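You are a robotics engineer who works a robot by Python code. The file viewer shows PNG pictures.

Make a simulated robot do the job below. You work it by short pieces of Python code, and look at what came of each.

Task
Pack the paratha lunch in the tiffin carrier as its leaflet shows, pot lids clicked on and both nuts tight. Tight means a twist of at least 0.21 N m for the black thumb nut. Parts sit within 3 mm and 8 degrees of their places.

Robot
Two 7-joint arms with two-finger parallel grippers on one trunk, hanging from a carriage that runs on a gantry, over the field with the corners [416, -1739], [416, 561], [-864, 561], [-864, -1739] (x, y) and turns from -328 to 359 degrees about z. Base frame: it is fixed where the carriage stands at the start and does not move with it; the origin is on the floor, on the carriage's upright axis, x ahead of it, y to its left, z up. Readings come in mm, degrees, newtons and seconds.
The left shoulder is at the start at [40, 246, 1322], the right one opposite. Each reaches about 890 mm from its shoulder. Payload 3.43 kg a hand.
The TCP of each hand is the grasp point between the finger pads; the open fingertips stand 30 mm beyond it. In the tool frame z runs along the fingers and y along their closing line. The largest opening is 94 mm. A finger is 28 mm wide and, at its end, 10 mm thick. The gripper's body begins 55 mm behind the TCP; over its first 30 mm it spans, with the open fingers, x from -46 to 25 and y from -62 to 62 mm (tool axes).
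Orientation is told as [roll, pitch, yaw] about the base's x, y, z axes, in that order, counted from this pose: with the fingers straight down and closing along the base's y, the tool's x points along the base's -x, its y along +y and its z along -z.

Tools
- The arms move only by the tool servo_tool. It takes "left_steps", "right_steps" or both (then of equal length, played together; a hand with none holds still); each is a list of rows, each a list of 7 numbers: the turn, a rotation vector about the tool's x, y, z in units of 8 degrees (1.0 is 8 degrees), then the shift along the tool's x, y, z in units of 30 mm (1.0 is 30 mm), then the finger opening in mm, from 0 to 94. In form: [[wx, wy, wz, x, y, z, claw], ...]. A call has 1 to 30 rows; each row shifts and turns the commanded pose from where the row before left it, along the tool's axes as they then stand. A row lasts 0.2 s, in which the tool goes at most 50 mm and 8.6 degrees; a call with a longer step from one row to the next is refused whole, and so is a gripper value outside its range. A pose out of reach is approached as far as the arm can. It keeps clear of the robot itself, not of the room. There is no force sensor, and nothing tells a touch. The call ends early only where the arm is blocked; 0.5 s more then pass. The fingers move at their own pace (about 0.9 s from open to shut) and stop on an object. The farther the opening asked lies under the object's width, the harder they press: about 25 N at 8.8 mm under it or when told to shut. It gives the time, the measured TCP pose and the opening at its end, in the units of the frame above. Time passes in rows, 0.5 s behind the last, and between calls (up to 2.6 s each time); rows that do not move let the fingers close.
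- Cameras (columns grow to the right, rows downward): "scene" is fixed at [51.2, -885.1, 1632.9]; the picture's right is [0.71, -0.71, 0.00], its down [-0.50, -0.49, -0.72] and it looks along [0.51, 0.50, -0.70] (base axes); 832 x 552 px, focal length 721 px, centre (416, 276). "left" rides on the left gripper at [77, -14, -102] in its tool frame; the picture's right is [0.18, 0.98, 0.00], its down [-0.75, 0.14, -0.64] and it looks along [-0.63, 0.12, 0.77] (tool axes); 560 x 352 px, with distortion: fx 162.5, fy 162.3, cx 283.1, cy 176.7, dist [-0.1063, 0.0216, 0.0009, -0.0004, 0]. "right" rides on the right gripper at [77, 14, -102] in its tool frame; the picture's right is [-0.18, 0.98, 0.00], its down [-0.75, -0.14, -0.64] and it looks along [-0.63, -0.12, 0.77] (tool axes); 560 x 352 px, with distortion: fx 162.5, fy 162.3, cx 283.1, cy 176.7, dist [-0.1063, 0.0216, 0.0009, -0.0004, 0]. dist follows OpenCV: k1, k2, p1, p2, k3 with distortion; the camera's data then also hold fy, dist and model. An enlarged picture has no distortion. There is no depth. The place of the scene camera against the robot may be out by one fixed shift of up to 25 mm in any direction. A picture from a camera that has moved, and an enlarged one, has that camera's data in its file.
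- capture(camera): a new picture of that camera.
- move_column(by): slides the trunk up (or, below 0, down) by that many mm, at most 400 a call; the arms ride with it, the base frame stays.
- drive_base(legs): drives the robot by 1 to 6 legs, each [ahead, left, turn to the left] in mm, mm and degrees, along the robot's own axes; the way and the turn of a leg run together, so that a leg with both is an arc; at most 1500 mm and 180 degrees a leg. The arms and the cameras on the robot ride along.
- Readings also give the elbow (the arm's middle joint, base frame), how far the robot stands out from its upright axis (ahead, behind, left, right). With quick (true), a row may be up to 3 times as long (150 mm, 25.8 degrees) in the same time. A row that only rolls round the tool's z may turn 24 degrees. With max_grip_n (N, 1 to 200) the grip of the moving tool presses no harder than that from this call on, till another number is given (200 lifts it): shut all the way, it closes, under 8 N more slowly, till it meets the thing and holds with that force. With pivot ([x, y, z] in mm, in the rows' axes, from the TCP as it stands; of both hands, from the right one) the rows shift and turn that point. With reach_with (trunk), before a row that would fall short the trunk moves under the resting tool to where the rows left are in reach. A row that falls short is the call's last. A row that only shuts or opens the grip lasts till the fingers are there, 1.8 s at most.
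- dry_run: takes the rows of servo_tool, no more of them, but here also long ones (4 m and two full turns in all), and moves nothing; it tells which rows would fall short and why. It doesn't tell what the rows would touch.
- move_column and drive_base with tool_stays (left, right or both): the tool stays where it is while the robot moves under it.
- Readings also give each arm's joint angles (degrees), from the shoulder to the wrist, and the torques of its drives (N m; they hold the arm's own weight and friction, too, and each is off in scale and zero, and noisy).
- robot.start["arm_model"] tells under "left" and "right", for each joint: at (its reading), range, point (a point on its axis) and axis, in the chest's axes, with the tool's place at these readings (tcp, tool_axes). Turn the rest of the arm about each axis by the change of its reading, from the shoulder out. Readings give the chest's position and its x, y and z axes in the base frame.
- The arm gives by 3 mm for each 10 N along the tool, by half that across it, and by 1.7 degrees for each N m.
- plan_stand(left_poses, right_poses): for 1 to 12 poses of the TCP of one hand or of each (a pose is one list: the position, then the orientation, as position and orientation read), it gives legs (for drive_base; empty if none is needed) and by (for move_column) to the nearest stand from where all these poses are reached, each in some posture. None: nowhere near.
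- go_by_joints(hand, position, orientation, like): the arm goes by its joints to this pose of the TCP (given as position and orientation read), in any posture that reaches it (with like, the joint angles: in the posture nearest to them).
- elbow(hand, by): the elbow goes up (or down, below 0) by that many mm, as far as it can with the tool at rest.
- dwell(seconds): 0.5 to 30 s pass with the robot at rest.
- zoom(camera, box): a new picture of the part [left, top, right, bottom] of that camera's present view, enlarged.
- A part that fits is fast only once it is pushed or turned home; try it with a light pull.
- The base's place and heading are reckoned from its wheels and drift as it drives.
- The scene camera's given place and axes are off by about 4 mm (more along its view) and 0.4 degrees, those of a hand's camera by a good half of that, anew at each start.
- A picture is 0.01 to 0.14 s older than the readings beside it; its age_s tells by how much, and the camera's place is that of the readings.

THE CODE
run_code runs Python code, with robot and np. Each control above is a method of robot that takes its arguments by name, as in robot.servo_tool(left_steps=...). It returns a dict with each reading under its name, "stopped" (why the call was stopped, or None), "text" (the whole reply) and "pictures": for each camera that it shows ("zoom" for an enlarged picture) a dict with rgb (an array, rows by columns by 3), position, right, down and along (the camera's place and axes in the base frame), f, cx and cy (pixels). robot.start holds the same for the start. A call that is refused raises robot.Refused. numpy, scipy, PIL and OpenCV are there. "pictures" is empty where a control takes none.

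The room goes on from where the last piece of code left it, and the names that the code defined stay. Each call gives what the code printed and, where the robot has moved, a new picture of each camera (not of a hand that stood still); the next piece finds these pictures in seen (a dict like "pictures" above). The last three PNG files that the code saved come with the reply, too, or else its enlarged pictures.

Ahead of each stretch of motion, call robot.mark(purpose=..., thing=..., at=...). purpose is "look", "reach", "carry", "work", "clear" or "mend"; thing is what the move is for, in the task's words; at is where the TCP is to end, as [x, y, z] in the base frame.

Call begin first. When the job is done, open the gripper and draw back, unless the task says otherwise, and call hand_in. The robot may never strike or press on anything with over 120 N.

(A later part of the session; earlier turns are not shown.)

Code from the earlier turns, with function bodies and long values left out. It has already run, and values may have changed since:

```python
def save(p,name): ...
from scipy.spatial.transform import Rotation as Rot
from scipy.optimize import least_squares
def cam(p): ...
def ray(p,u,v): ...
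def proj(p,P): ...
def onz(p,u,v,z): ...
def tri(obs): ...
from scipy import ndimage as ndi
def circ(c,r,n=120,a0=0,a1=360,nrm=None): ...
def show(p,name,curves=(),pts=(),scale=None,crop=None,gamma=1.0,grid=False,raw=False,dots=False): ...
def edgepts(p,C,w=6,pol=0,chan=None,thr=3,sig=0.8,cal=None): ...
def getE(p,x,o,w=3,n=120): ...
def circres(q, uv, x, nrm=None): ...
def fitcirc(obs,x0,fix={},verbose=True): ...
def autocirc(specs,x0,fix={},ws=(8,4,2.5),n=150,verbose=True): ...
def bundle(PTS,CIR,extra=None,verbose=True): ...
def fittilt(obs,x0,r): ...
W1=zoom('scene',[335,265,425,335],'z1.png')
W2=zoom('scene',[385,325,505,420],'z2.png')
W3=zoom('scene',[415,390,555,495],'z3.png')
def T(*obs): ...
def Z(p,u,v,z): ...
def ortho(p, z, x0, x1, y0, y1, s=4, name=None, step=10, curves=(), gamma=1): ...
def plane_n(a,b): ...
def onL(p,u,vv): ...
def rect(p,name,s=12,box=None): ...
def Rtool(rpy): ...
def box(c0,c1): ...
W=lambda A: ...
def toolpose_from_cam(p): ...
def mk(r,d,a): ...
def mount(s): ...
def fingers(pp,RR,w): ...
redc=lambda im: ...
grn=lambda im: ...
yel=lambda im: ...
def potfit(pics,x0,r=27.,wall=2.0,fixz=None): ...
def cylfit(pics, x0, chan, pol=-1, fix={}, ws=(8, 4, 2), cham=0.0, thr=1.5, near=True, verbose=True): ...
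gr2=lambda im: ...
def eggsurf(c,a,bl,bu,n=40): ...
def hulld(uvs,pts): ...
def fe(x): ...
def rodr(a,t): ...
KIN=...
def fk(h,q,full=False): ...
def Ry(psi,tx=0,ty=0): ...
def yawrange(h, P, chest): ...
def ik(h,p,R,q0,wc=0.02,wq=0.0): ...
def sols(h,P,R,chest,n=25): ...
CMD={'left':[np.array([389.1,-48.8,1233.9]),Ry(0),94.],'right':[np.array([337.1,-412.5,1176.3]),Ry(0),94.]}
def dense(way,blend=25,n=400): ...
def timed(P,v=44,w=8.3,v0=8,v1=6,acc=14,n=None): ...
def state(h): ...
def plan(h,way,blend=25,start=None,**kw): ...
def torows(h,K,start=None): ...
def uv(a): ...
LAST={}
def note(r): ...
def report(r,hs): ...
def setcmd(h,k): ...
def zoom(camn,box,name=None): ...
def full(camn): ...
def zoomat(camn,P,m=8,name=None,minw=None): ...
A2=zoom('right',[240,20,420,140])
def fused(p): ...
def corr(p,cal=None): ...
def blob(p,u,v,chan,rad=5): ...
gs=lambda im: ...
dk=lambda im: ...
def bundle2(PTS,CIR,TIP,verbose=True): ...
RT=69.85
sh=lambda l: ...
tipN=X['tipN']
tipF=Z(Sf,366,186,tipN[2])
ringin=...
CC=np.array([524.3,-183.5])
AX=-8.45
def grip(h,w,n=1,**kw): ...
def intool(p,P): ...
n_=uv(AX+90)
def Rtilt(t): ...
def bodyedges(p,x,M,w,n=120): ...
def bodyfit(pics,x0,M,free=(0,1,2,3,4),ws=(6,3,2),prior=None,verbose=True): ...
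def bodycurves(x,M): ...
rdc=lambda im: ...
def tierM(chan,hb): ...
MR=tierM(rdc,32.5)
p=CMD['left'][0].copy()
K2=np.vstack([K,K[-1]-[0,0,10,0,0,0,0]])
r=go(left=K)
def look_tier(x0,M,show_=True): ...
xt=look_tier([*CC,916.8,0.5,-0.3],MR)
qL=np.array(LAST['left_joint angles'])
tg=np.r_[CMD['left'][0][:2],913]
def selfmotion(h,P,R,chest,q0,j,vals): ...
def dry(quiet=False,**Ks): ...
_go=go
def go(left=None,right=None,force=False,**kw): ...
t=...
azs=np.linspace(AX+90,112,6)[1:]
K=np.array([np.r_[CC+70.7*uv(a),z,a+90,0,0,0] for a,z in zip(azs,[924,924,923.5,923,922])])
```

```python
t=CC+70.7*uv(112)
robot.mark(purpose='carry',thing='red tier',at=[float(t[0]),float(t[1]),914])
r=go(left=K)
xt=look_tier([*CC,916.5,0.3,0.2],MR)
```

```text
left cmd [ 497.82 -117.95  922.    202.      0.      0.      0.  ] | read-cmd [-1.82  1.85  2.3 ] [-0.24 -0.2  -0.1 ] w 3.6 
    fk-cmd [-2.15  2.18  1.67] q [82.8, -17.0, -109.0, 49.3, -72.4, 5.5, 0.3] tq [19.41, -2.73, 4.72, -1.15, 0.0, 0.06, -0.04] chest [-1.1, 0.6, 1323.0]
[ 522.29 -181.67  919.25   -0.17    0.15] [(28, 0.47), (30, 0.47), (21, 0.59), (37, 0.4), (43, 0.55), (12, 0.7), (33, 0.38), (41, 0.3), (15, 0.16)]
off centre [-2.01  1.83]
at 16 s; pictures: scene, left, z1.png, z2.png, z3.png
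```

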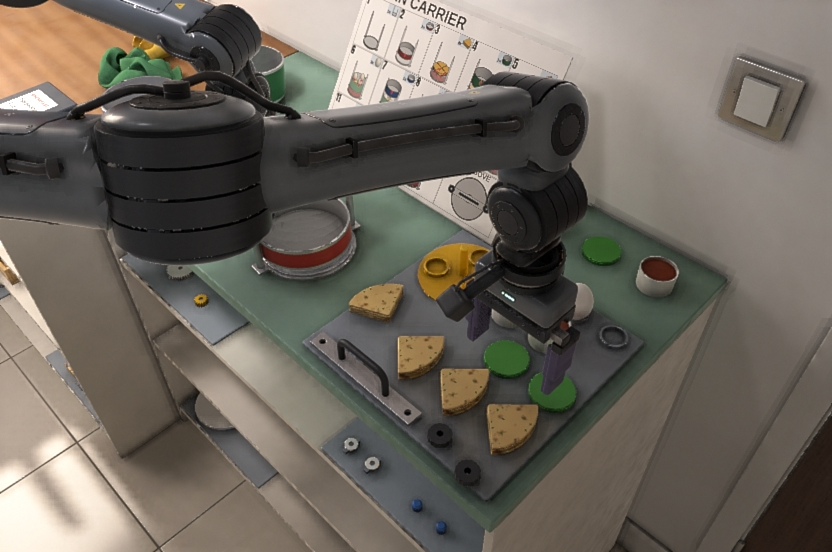

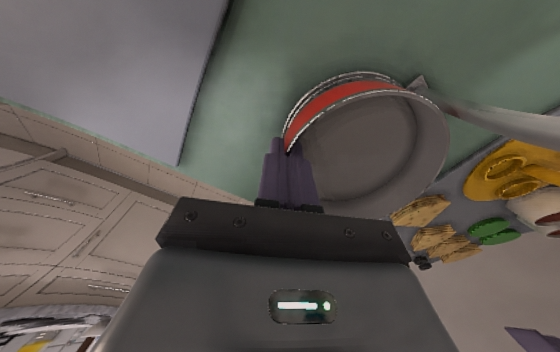

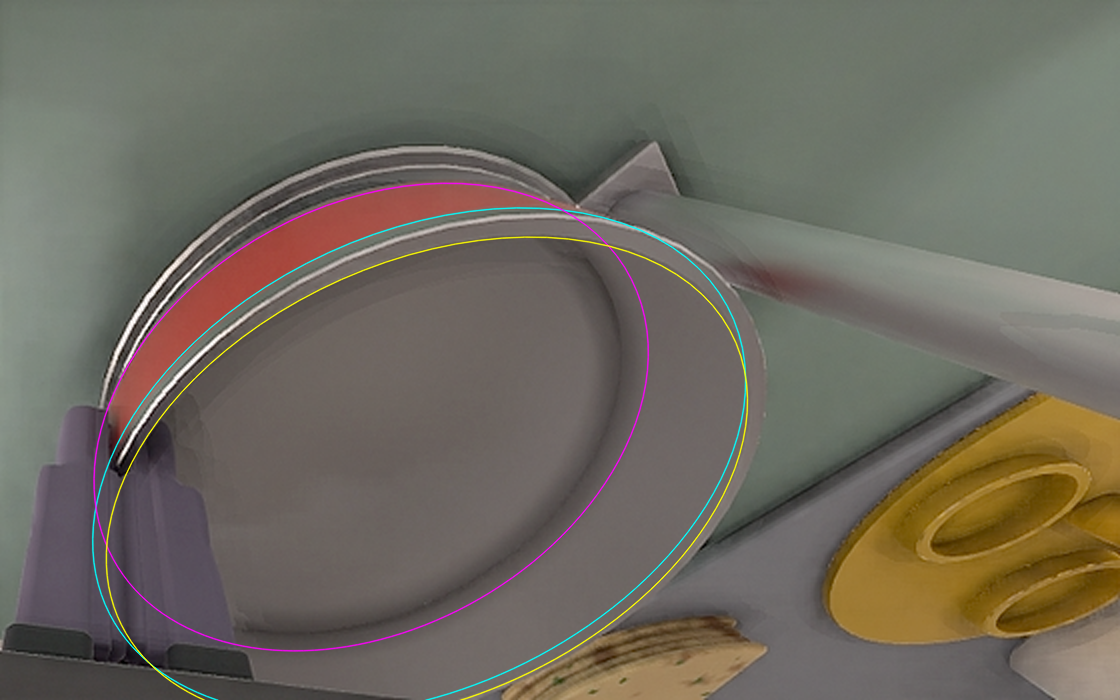

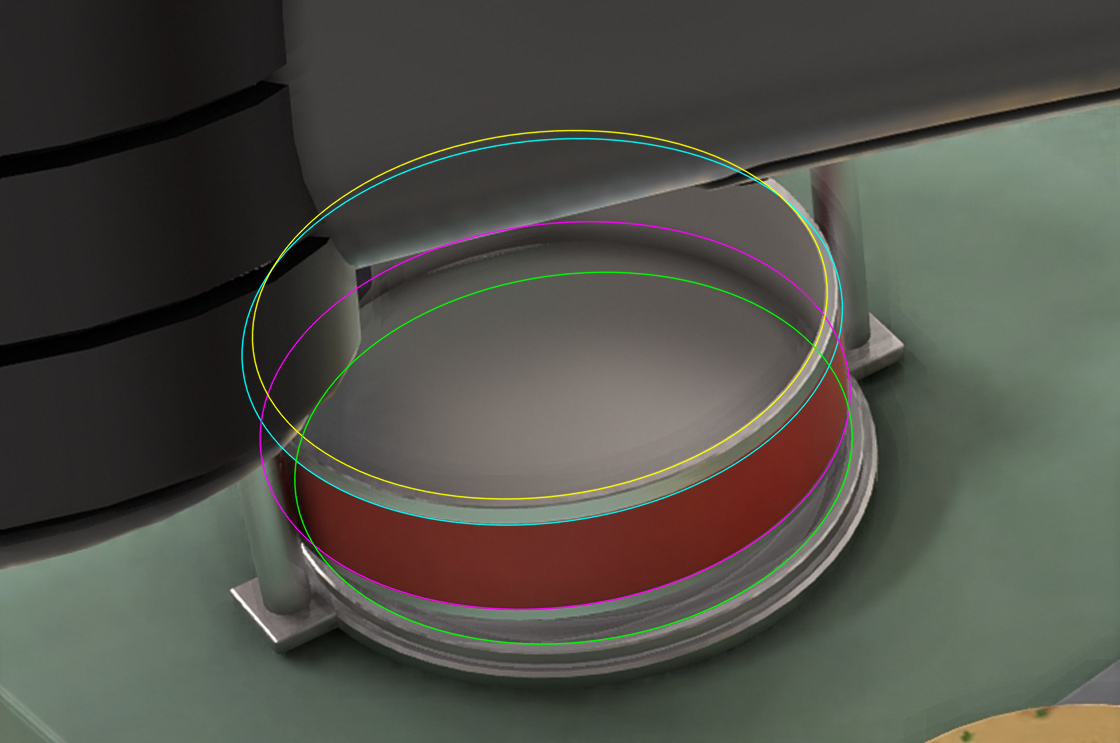

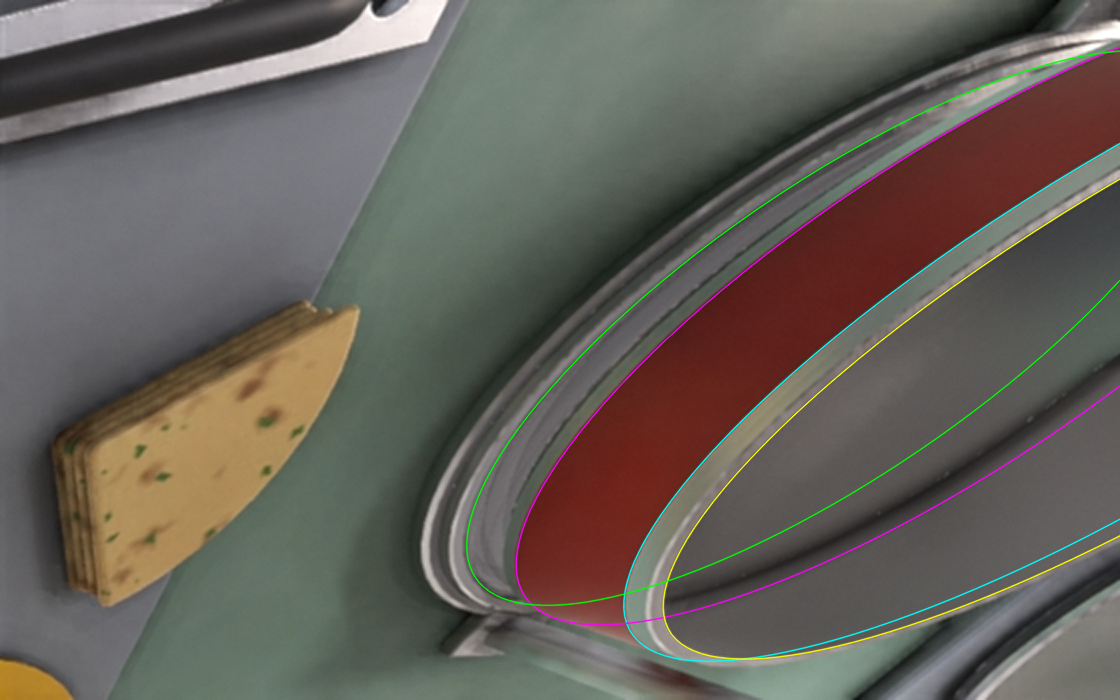

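```python
def rebase(h,d):
    CMD[h][0]=CMD[h][0]+np.array(d,float)
rebase('left',[-2.0,1.9,2.7])
s0=state('left');t=s0[:2]-(xt[:2]-CC)+[0.2,-0.2];zs=s0[2]-(xt[2]-907.7)
K=np.array([np.r_[t,z,202,0,0,0] for z in(s0[2]-2,s0[2]-4.5,s0[2]-7.5,zs+1.2,zs)])
robot.mark(purpose='carry',thing='red tier',at=[float(t[0]),float(t[1]),float(zs)])
r=go(left=K)
xt=look_tier([*CC,908,0,0],MR)
```

```text
left cmd [ 498.02 -118.08  913.15  202.      0.      0.      0.  ] | read-cmd [-0.42  1.18 -0.95] [-0.15 -0.17 -0.2 ] w 3.6 
    fk-cmd [ 0.68  1.03 -0.07] q [81.6, -18.4, -110.3, 46.0, -71.5, 6.2, -1.2] tq [18.03, -1.81, 3.98, -1.16, 0.96, -0.1, 0.03] chest [-1.2, 0.6, 1323.1]
[ 524.54 -182.95  908.79    0.22    0.26] [(27, 0.23), (31, 0.2), (20, 0.46), (43, 0.71), (43, 0.43), (11, 0.24), (37, 0.34), (43, 0.44), (19, 0.31)]
off centre [0.24 0.55]
at 18 s; pictures: scene, left, z1.png, z2.png, z3.png
```

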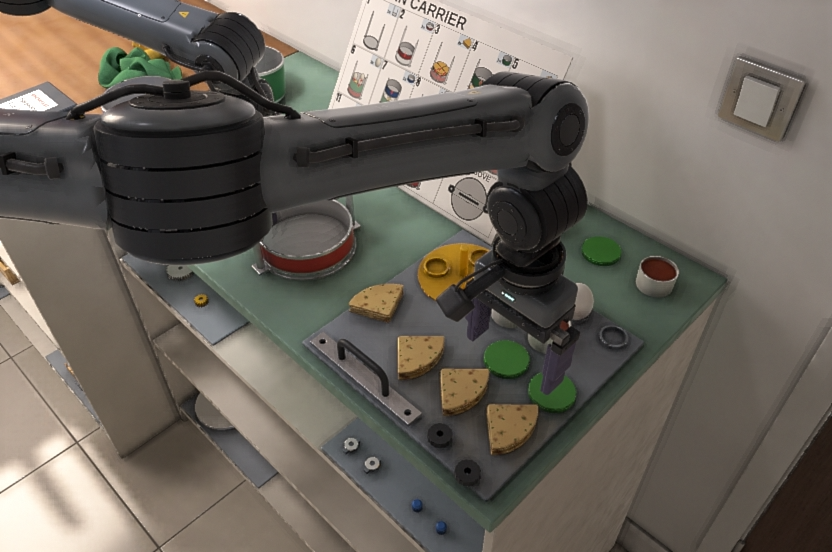

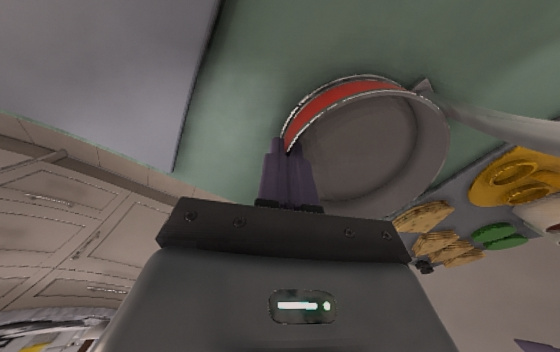

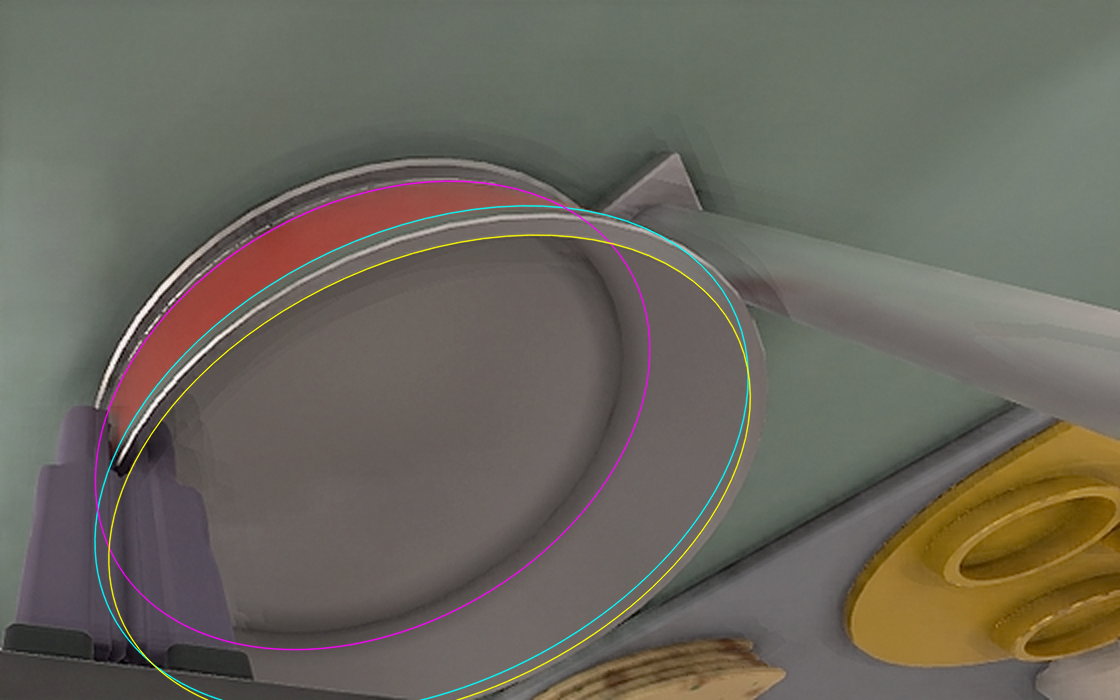

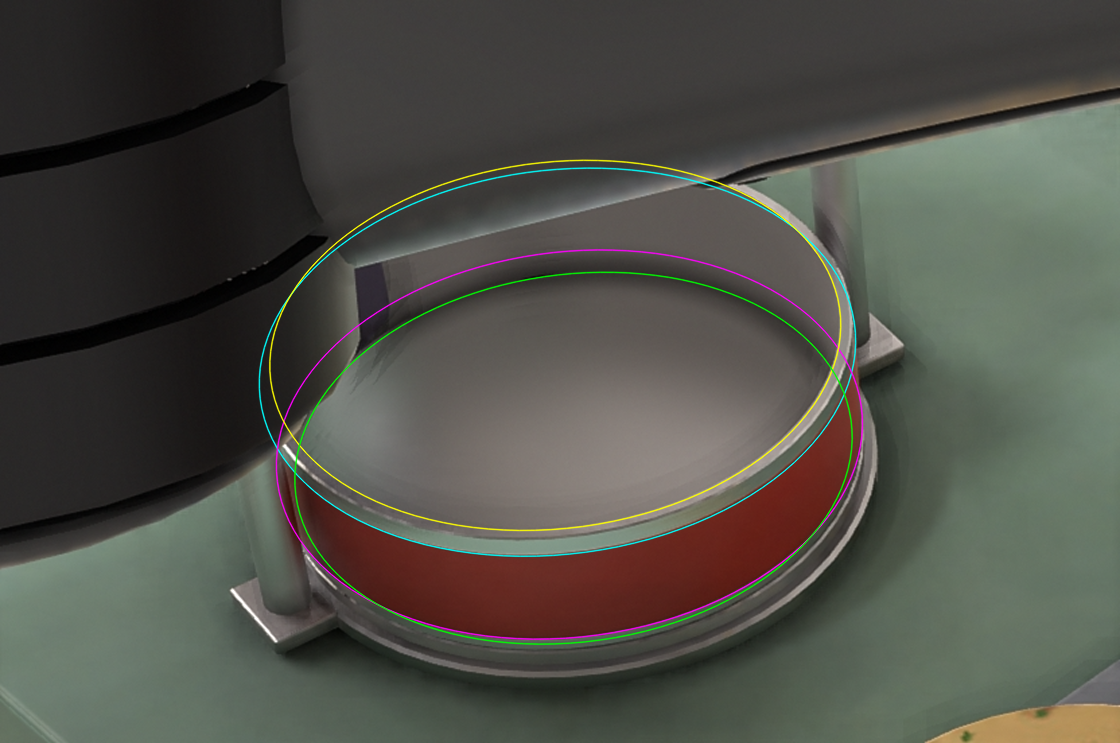

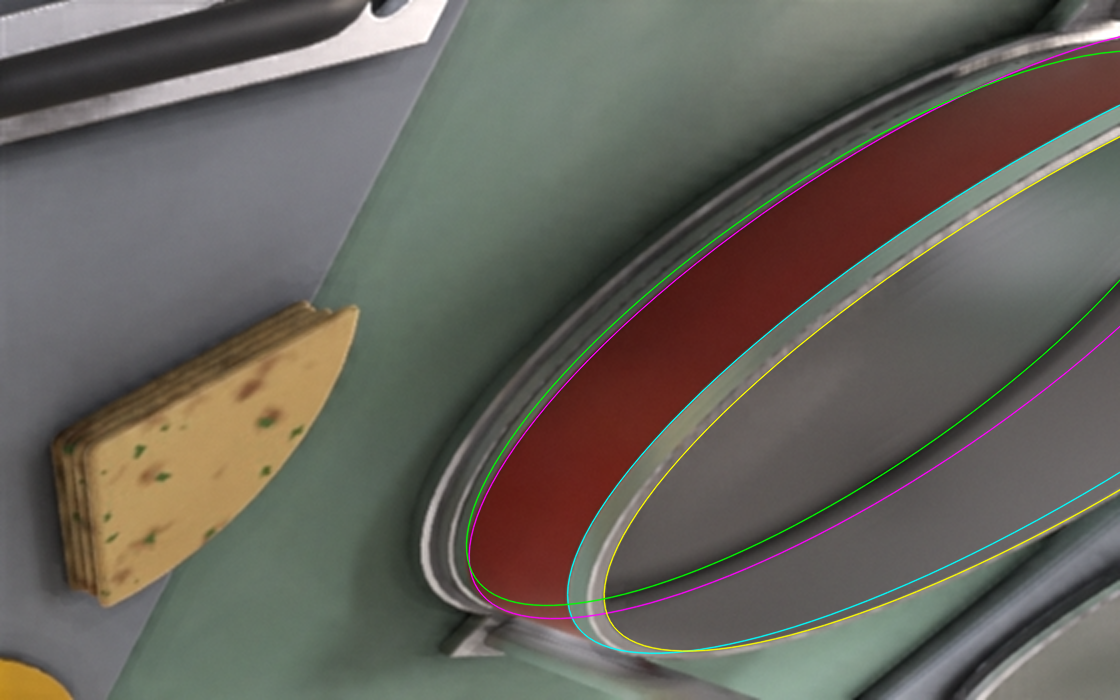

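```python
robot.mark(purpose='clear',thing='red tier',at=[600,200,1050])
s0=state('left');k=s0.copy();k[6]=22
K=plan('left',[(s0[0],s0[1],985,202,24),(600,200,1050,180,30)],blend=35,start=k)
r=go(left=np.vstack([k,K]))
a=zoomat('left',circ([*CC,908],80));b=zoom('scene',[230,170,380,290]);c=zoom('right',[470,20,560,150])
xt=bodyfit([a,b,c],xt,MR,ws=(6,3,2));show(a,'z1.png',bodycurves(xt,MR))
WA=zoom('right',[245,70,335,150]);ortho(WA,888.2,425,535,-665,-575,8,'z2.png');ortho(W3,888.2,425,535,-665,-575,8,'z3.png');
```

```text
left cmd [ 600.  200. 1050.  180.    0.    0.   30.] | read-cmd [-0.1  0.1 -2.3] [-0.  -0.5 -0.2] w 30.3 
    fk-cmd [ 0.53  0.09 -1.28] q [106.7, 20.9, -124.3, 72.7, -66.9, 22.9, -38.4] tq [21.4, -1.18, 4.76, -2.7, -0.17, 0.07, -0.08] chest [-0.5, 0.5, 1322.1]
[ 524.3  -183.29  909.34    0.34    0.2 ] [(43, 0.32), (43, 0.52), (23, 0.18), (43, 0.36), (43, 0.26), (9, 0.29), (37, 0.08), (43, 0.31), (18, 0.34)]
at 21 s; pictures: scene, left, z1.png, z2.png, z3.png
```

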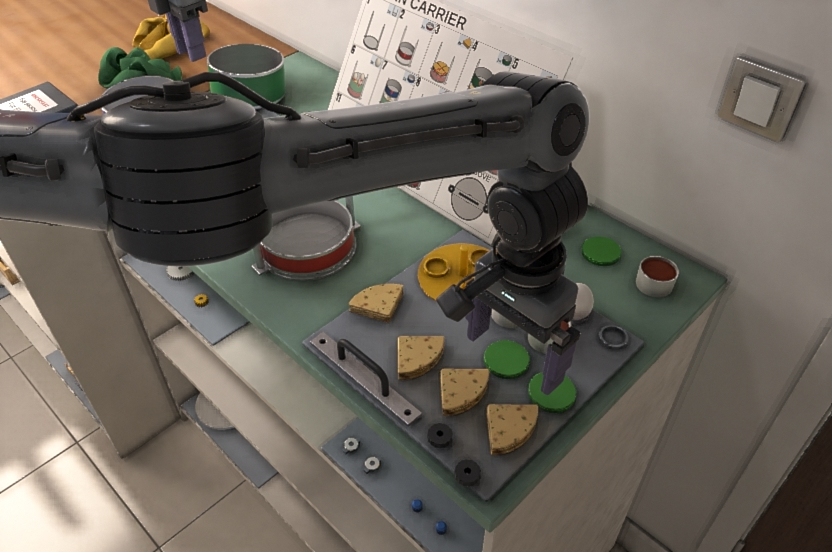

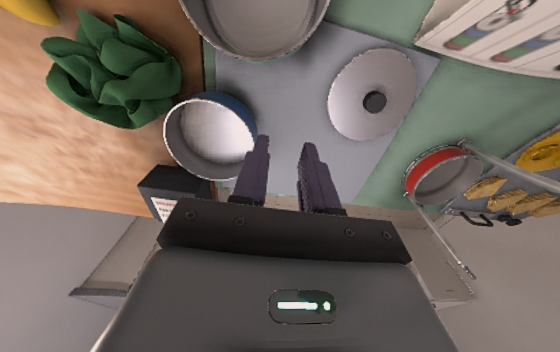

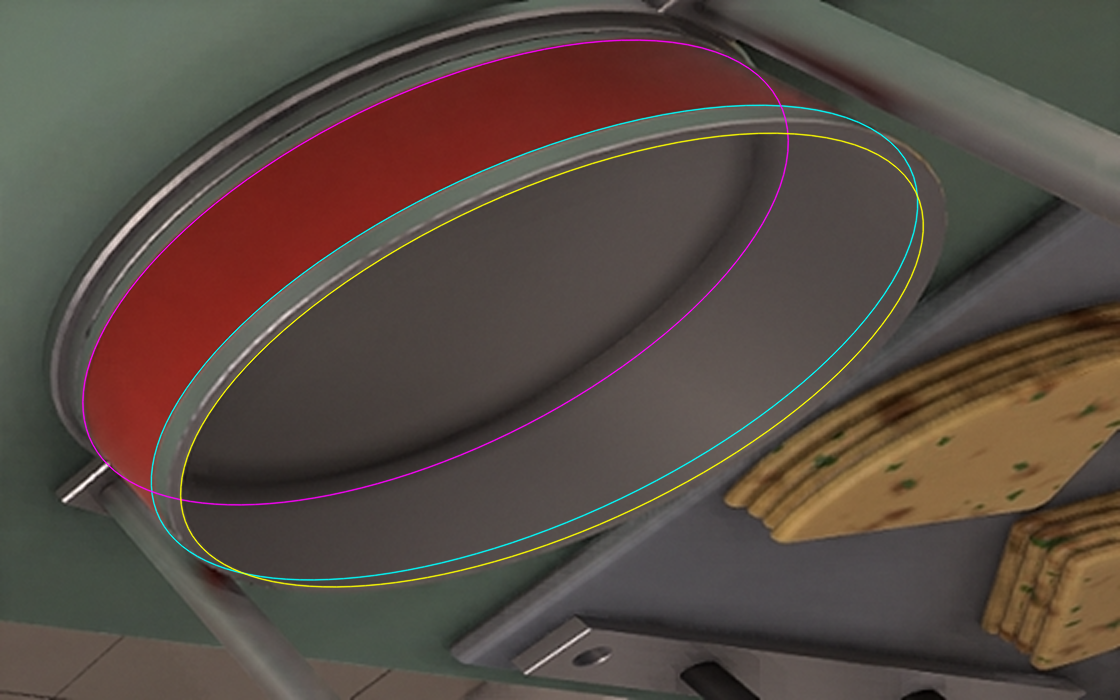

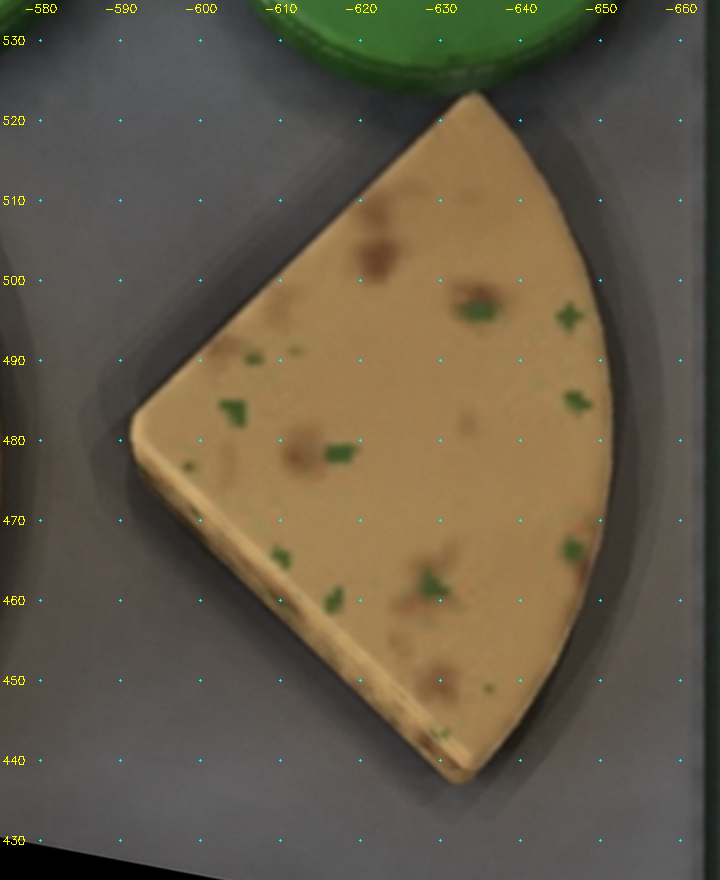

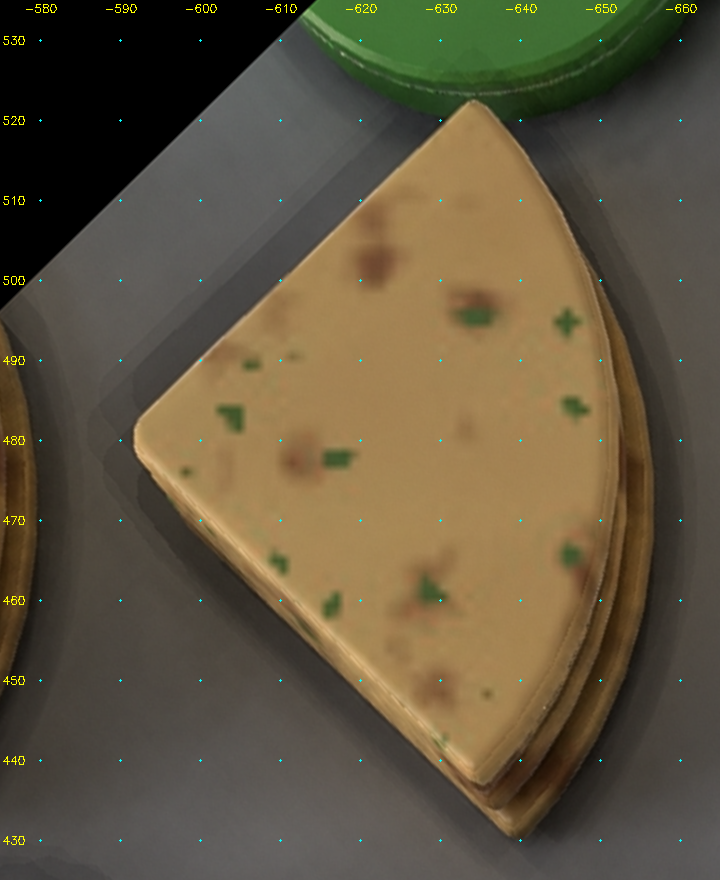

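```python
TC=xt[:2].copy();ZR=909.0
RODS=[tipN.copy(),tipF.copy()]
def sdbox(P,c0,c1):
    c0,c1=np.array(c0,float),np.array(c1,float);d=np.abs(P-(c0+c1)/2)-(c1-c0)/2
    return np.linalg.norm(np.maximum(d,0),axis=1)+np.minimum(d.max(1),0)
def sdcap(P,a,b,r):
    a,b=np.array(a,float),np.array(b,float);t=np.clip((P-a)@(b-a)/max((b-a)@(b-a),1e-9),0,1);return np.linalg.norm(P-a-t[:,None]*(b-a),axis=1)-r
def sdcyl(P,r,z0,z1):
    d=np.stack([np.hypot(P[:,0],P[:,1])-r,np.abs(P[:,2]-(z0+z1)/2)-(z1-z0)/2],1);return np.linalg.norm(np.maximum(d,0),axis=1)+np.minimum(d.max(1),0)
def gdist(h,k,Pw,w=None):
    s=1 if h=='right' else -1;P=(Pw-k[:3])@Ry(*k[3:6]);w=(k[6] if w is None else max(w,k[6]))/2
    Pa=P*[1,0,1]+np.abs(P)*[0,1,0]
    return {'tip':sdbox(Pa,(-14,w,0),(14,w+10.5,30)),'finger':sdbox(Pa,(-14,w-1,-58),(14,w+16,3)),'slide':sdbox(Pa,(-22,0,-78),(22,w+16,-55)),'body':sdbox(P,(-25,-49,-105),(25,49,-57)),
      'servo':sdbox(P,(-46,-22,-105),(0,22,-57)),'ring':sdcyl(P,43,-145,-98),'cam':sdcap(P,(87,16*s,-114),(87,16*s,-114),26),'boom':sdcap(P,(38,7*s,-122),(80,15*s,-122),10),
      'cable':sdcap(P,(38,7*s,-140),(90,16*s,-142),5),'j6':sdcap(P,(0,0,-190),(0,0,-260),55)}
def rodpts(): return np.vstack([np.stack([np.full(54,r_[0]),np.full(54,r_[1]),np.linspace(865,r_[2]-4,54)],1) for r_ in RODS])
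def interp(h,K,start=None,n=4):
    A=np.vstack([state(h) if start is None else start,K]);return np.vstack([np.linspace(a,b,n+1)[1:] for a,b in zip(A[:-1],A[1:])])
def clear(h,K,Pw=None,rad=6,w=None,start=None,label='rods'):
    Pw=rodpts() if Pw is None else Pw;best={}
    for i,k in enumerate(interp(h,K,start)):
        for n,d in gdist(h,k,Pw,w).items():
            m=d.min()-rad
            if m<best.get(n,(1e9,))[0]: best[n]=(round(float(m),1),i//4)
    out=sorted(best.items(),key=lambda a:a[1][0])[:3];print('clearance to',label,out);return out[0][1][0]
# wedge template (u along the bisector from the middle, v across)
WT0=np.array([480.4,-621.6,888.2,-90.])
uu,vv=np.meshgrid(np.arange(-30,30,0.5),np.arange(-42,42,0.5));mk_=(np.abs(vv)<(uu+31.2)-3.0)&(np.hypot(uu+31.2,vv)<58.5)
WU=np.stack([uu[mk_],vv[mk_],0*uu[mk_]],1)
def wpose(x): return Rtilt(x[4:6] if len(x)>4 else (0,0))@Rot.from_euler('z',x[3],degrees=True).as_matrix()
def wchan(p,sig):
    im=np.asarray(p['rgb']).astype(float);return ndi.gaussian_filter(np.log(im[...,0]+10),sig)
def wsample(p,g,x):
    u=proj(corr(p) if 'corrd' not in p else p,x[:3]+WU@wpose(x).T);return ndi.map_coordinates(g,[u[:,1],u[:,0]],order=1,mode='nearest')
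def pxmm(p,x): q=corr(p);return q['f']/np.linalg.norm(q['position']-x[:3])
def wedgefit(pics,x0,free=(0,1,3),sigs=(2.5,1.2,0.5),verbose=True):
    x=np.r_[x0,0,0][:6].astype(float);free=list(free)
    for sg in sigs:
        t=wsample(W3,wchan(W3,sg*pxmm(W3,WT0)),WT0);t=t-np.median(t)
        G=[(dict(corr(p),corrd=1),wchan(p,sg*pxmm(p,x))) for p in pics]
        def f(y):
            z=x.copy();z[free]=y;r=[]
            for q,g in G:
                a=wsample(q,g,z);r.append(a-np.median(a)-t)
            return np.concatenate(r)
        s=least_squares(f,x[free],loss='cauchy',f_scale=0.05,diff_step=None,x_scale=1.0);x[free]=s.x
    if verbose: print('wedge',x,[round(float(np.corrcoef(wsample(q,g,x),t)[0,1]),2) for q,g in G])
    return x
def woutline(x,dz=0):
    a=np.radians(np.linspace(-44,44,30));L=np.vstack([[[-30,0,dz],[-29,-2,dz]],np.stack([-31.2+61.2*np.cos(a),61.2*np.sin(a),dz+0*a],1),[[-29,2,dz],[-30,0,dz]]]);return x[:3]+L@wpose(x).T
w4=wedgefit([W3,WA],WT0);w3=wedgefit([W2,A2],[480.4,-543,888.2,-90]);w2=wedgefit([W2,A2],[480.4,-464,888.2,-90]);w1=wedgefit([W1],[508,-367,888.2,70],sigs=(4,2.5,1.2,0.5))
show(W1,'z1.png',[woutline(w1)]);show(W2,'z2.png',[woutline(w2),woutline(w3)])
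def tcp_for(x,psi,z,dx=0):   # TCP so that the thing's middle lies at tool x = dx
    return np.r_[np.asarray(x[:2])-dx*uv(psi+180),z,psi]
for b,psi,dx in((AX-45,AX+45,-4),(AX+135,AX+225,-4),(AX+225,AX+135,-4),(AX+45,AX+315,-4)):
    t=tcp_for(TC+36.3*uv(b),psi,939.7,dx);st=np.r_[t[:2]-110*uv(AX+90),960,psi,0,0,60]
    K=plan('right',[(t[0],t[1],958,psi,60),(*t,68)],start=st,blend=12);print(round(b),round(psi));clear('right',K,start=st)
```

```text
wedge [ 480.71 -621.72  888.2   -90.02    0.      0.  ] [0.98, 0.95]
wedge [ 480.53 -542.79  888.2   -90.03    0.      0.  ] [0.95, 0.98]
wedge [ 480.59 -463.95  888.2   -89.96    0.      0.  ] [0.99, 0.98]
wedge [ 509.56 -366.11  888.2    70.04    0.      0.  ] [0.98]
-53 37
clearance to rods [('servo', (9.6, 5)), ('ring', (16.4, 5)), ('j6', (28.4, 5))]
127 217
clearance to rods [('cam', (0.4, 1)), ('body', (1.6, 2)), ('servo', (5.8, 4))]
217 127
clearance to rods [('servo', (10.2, 5)), ('ring', (17.2, 5)), ('j6', (29.0, 5))]
37 307
clearance to rods [('body', (0.8, 2)), ('slide', (5.0, 2)), ('servo', (5.0, 4))]
at 21 s; pictures: z1.png, z2.png
```

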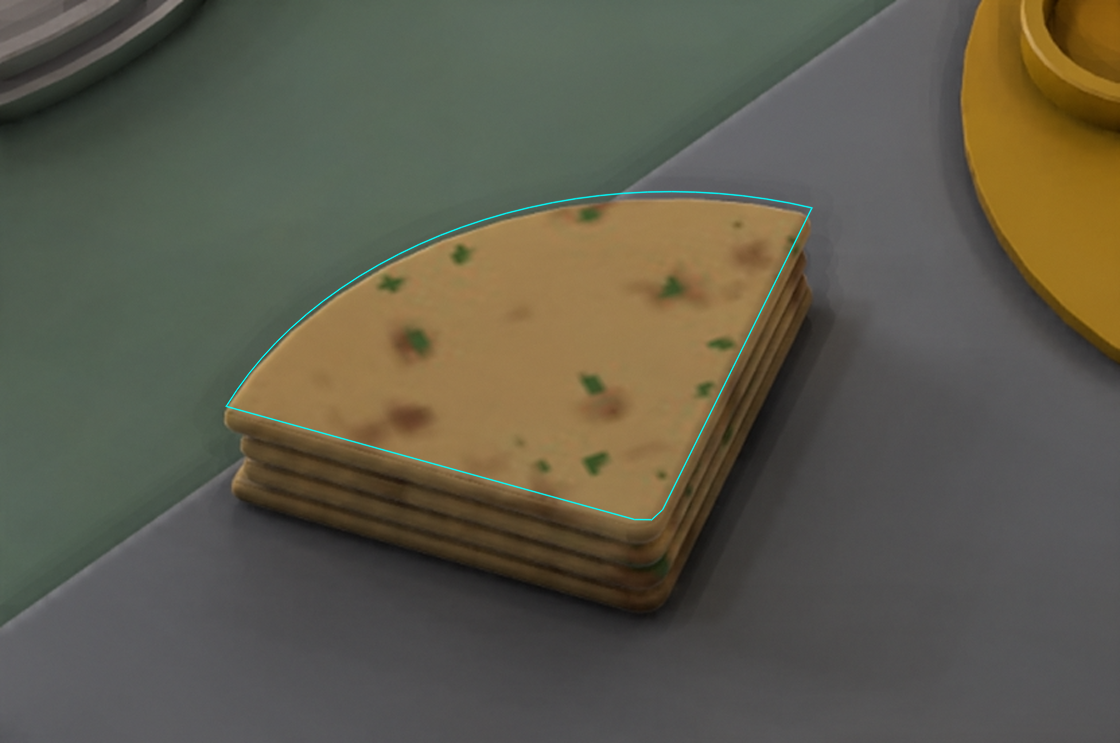

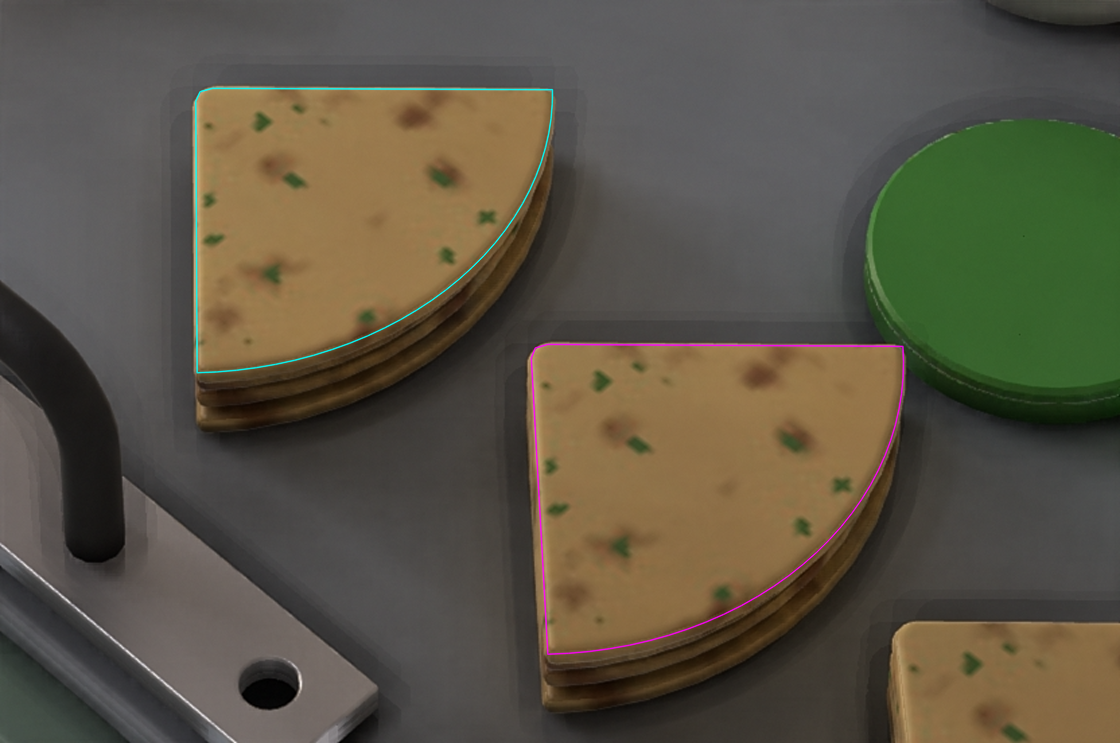

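```python
ZW=888.2-7+27.8
t=tcp_for(w4,0,ZW,-4)
robot.mark(purpose='reach',thing='paratha',at=[float(a) for a in t[:3]])
K=plan('right',[(t[0],t[1],ZW+35,0,72),(*t,72)],blend=20,v1=4,acc=9);k=K[-1].copy();k[6]=0
r=go(right=np.vstack([K,k]),max_grip_n=10)
a=zoom('right',[215,90,375,200]);x=wedgefit([a],w4);print(intool(a,x[:3]));show(a,'z1.png',[woutline(x)])
b=zoom('scene',[460,370,570,470]);show(b,'z2.png',[woutline(x)])
```

```text
right cmd [ 476.71 -621.72  909.      0.      0.      0.      0.  ] | read-cmd [ 1.29 -1.78 -1.1 ] [ 0.1  0.2 -0. ] w 60.6 
    fk-cmd [ 1.11 -1.35 -0.53] q [87.1, 59.7, -121.5, 54.2, -60.7, 17.9, 89.5] tq [15.89, 1.15, 4.41, -3.55, -0.12, 0.05, 0.02] chest [-0.5, 0.6, 1322.1]
wedge [ 480.52 -622.69  888.2   -90.      0.      0.  ] [0.71]
[-3.17 -0.17 20.14]
at 24 s; pictures: scene, right, z1.png, z2.png
```

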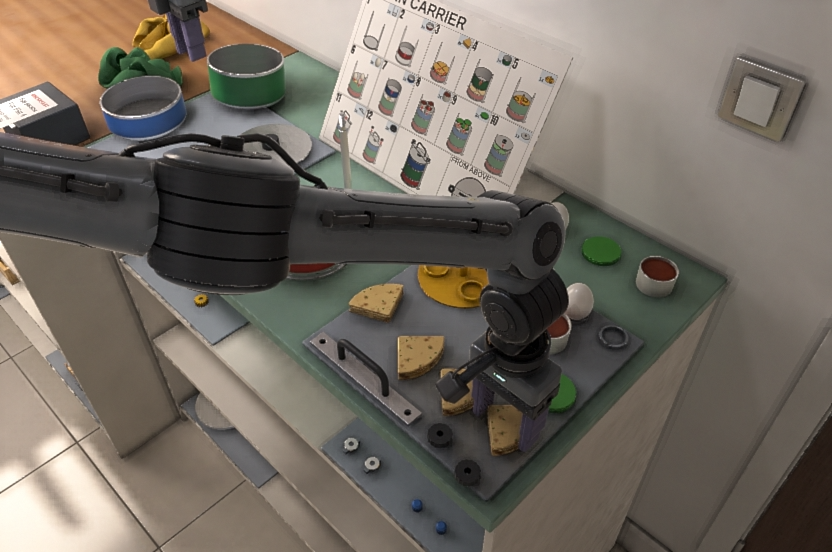

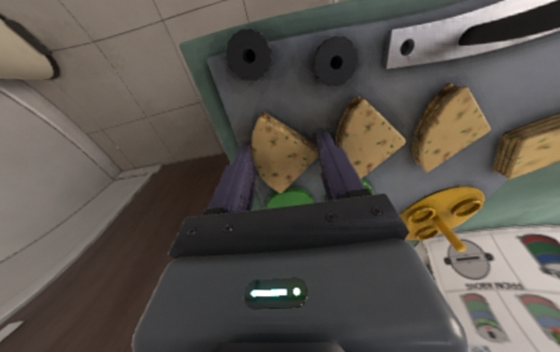

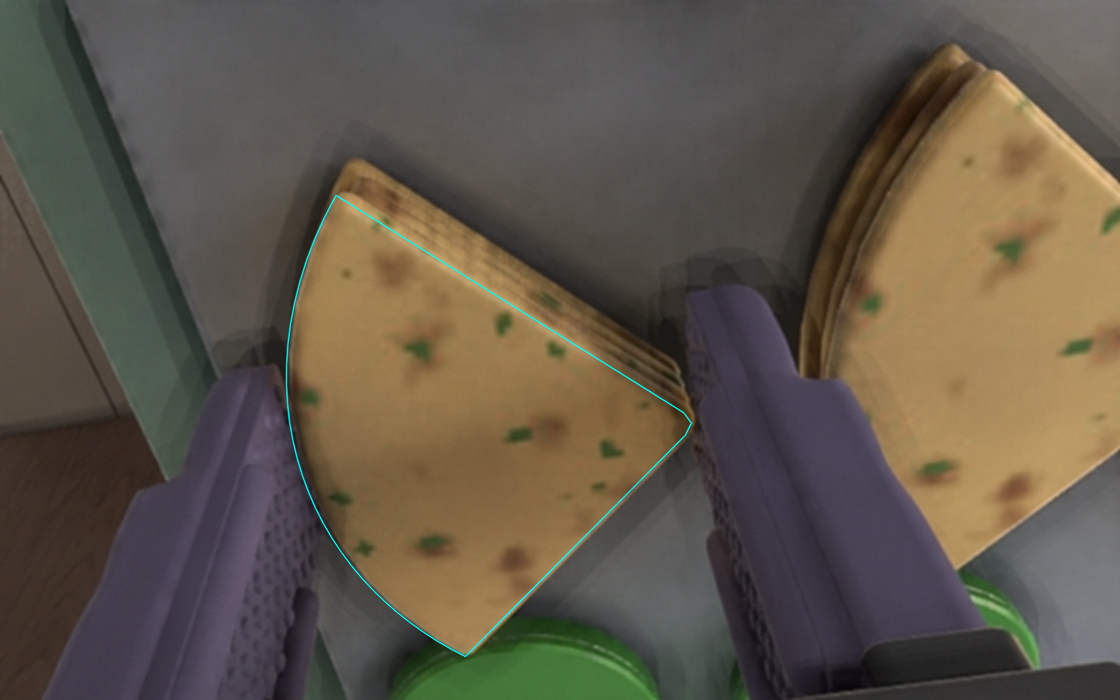

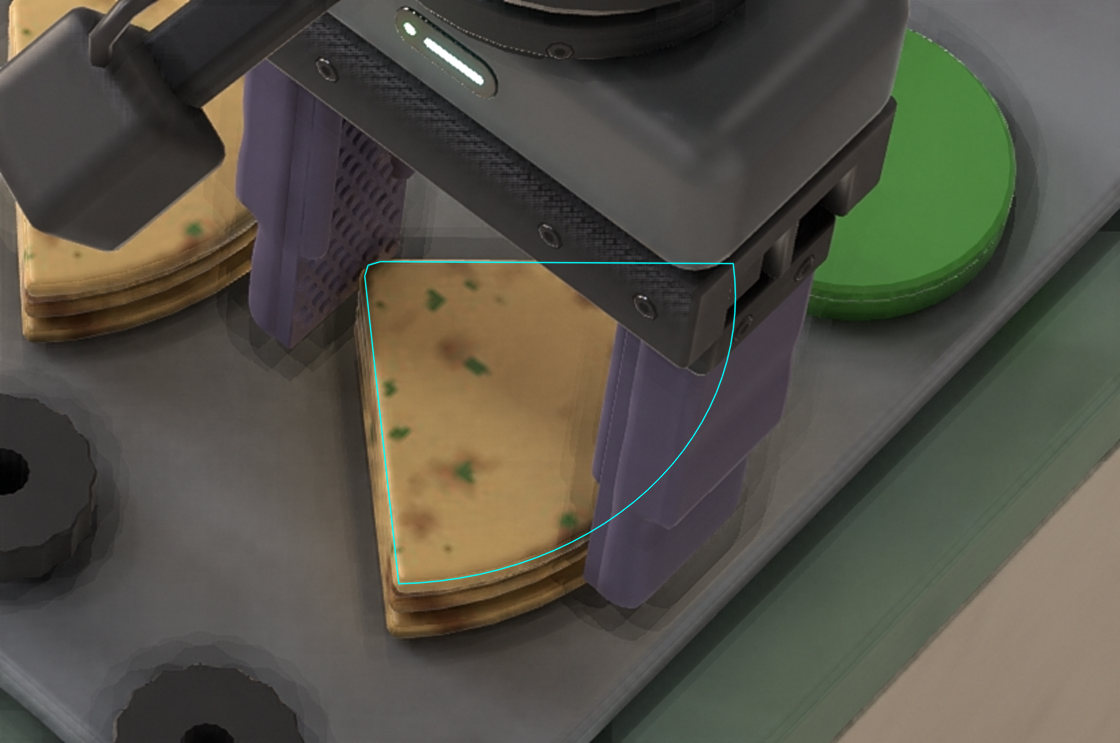

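```python
SW=36.4;ZREL=940.5
b_,psi=AX-45,AX+45
t=tcp_for(TC+SW*uv(b_),psi,ZREL,-3.2);s0=state('right');e=t[:2]-110*n_
K=plan('right',[(s0[0],s0[1],962,0,0),(e[0],e[1],962,psi,0),(t[0],t[1],957,psi,0),(*t,0)],blend=[30,50,9],v=40,acc=11,v1=4)
clear('right',K,w=61);print(len(K))
robot.mark(purpose='carry',thing='paratha',at=[float(a) for a in t[:3]])
r=go(right=K)
def look_wedge(b_,names=('z1.png','z2.png','z3.png')):
    s0=state('right');x0=np.r_[TC+SW*uv(b_),s0[2]-21,b_]
    a=zoom('right',[205,90,385,203]);x=wedgefit([a],x0,free=(0,1,2,3));print('in tool',intool(a,x[:3]))
    L=zoomat('left',np.vstack([circ([*TC,ZR],78),x[:3]+[0,0,30]]));S=zoom('scene',[230,160,390,285])
    show(a,names[0],[woutline(x),circ([*TC,ZR],RT)]);show(L,names[1],[woutline(x),circ([*TC,ZR],RT)]);show(S,names[2],[woutline(x),circ([*TC,ZR],RT)])
    d=x[:2]-TC;print('along',d@uv(b_),'across',d@uv(b_+90),'turn',x[3]-b_);return x,a,L,S
x,a,L,S=look_wedge(b_)
```

```text
clearance to rods [('servo', (8.8, 14)), ('ring', (15.6, 13)), ('j6', (28.4, 14))]
15
right cmd [ 543.41 -214.44  940.5    36.55    0.      0.      0.  ] | read-cmd [ 0.39  0.14 -0.1 ] [-0.12  0.16 -0.05] w 60.6 
    fk-cmd [ 0.49  0.98 -0.65] q [91.6, 29.8, -114.7, 81.5, -66.6, 4.8, 105.8] tq [20.42, 0.59, 6.76, -1.48, 0.02, -0.03, 0.09] chest [-0.9, 0.3, 1322.7]
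wedge [ 548.98 -210.72  917.04  -56.68    0.      0.  ] [0.34]
in tool [-6.14 -0.55 22.73]
along 36.737006854047436 across 3.4866706579825415 turn -3.2286750483979887
at 28 s; pictures: scene, right, z1.png, z2.png, z3.png
```

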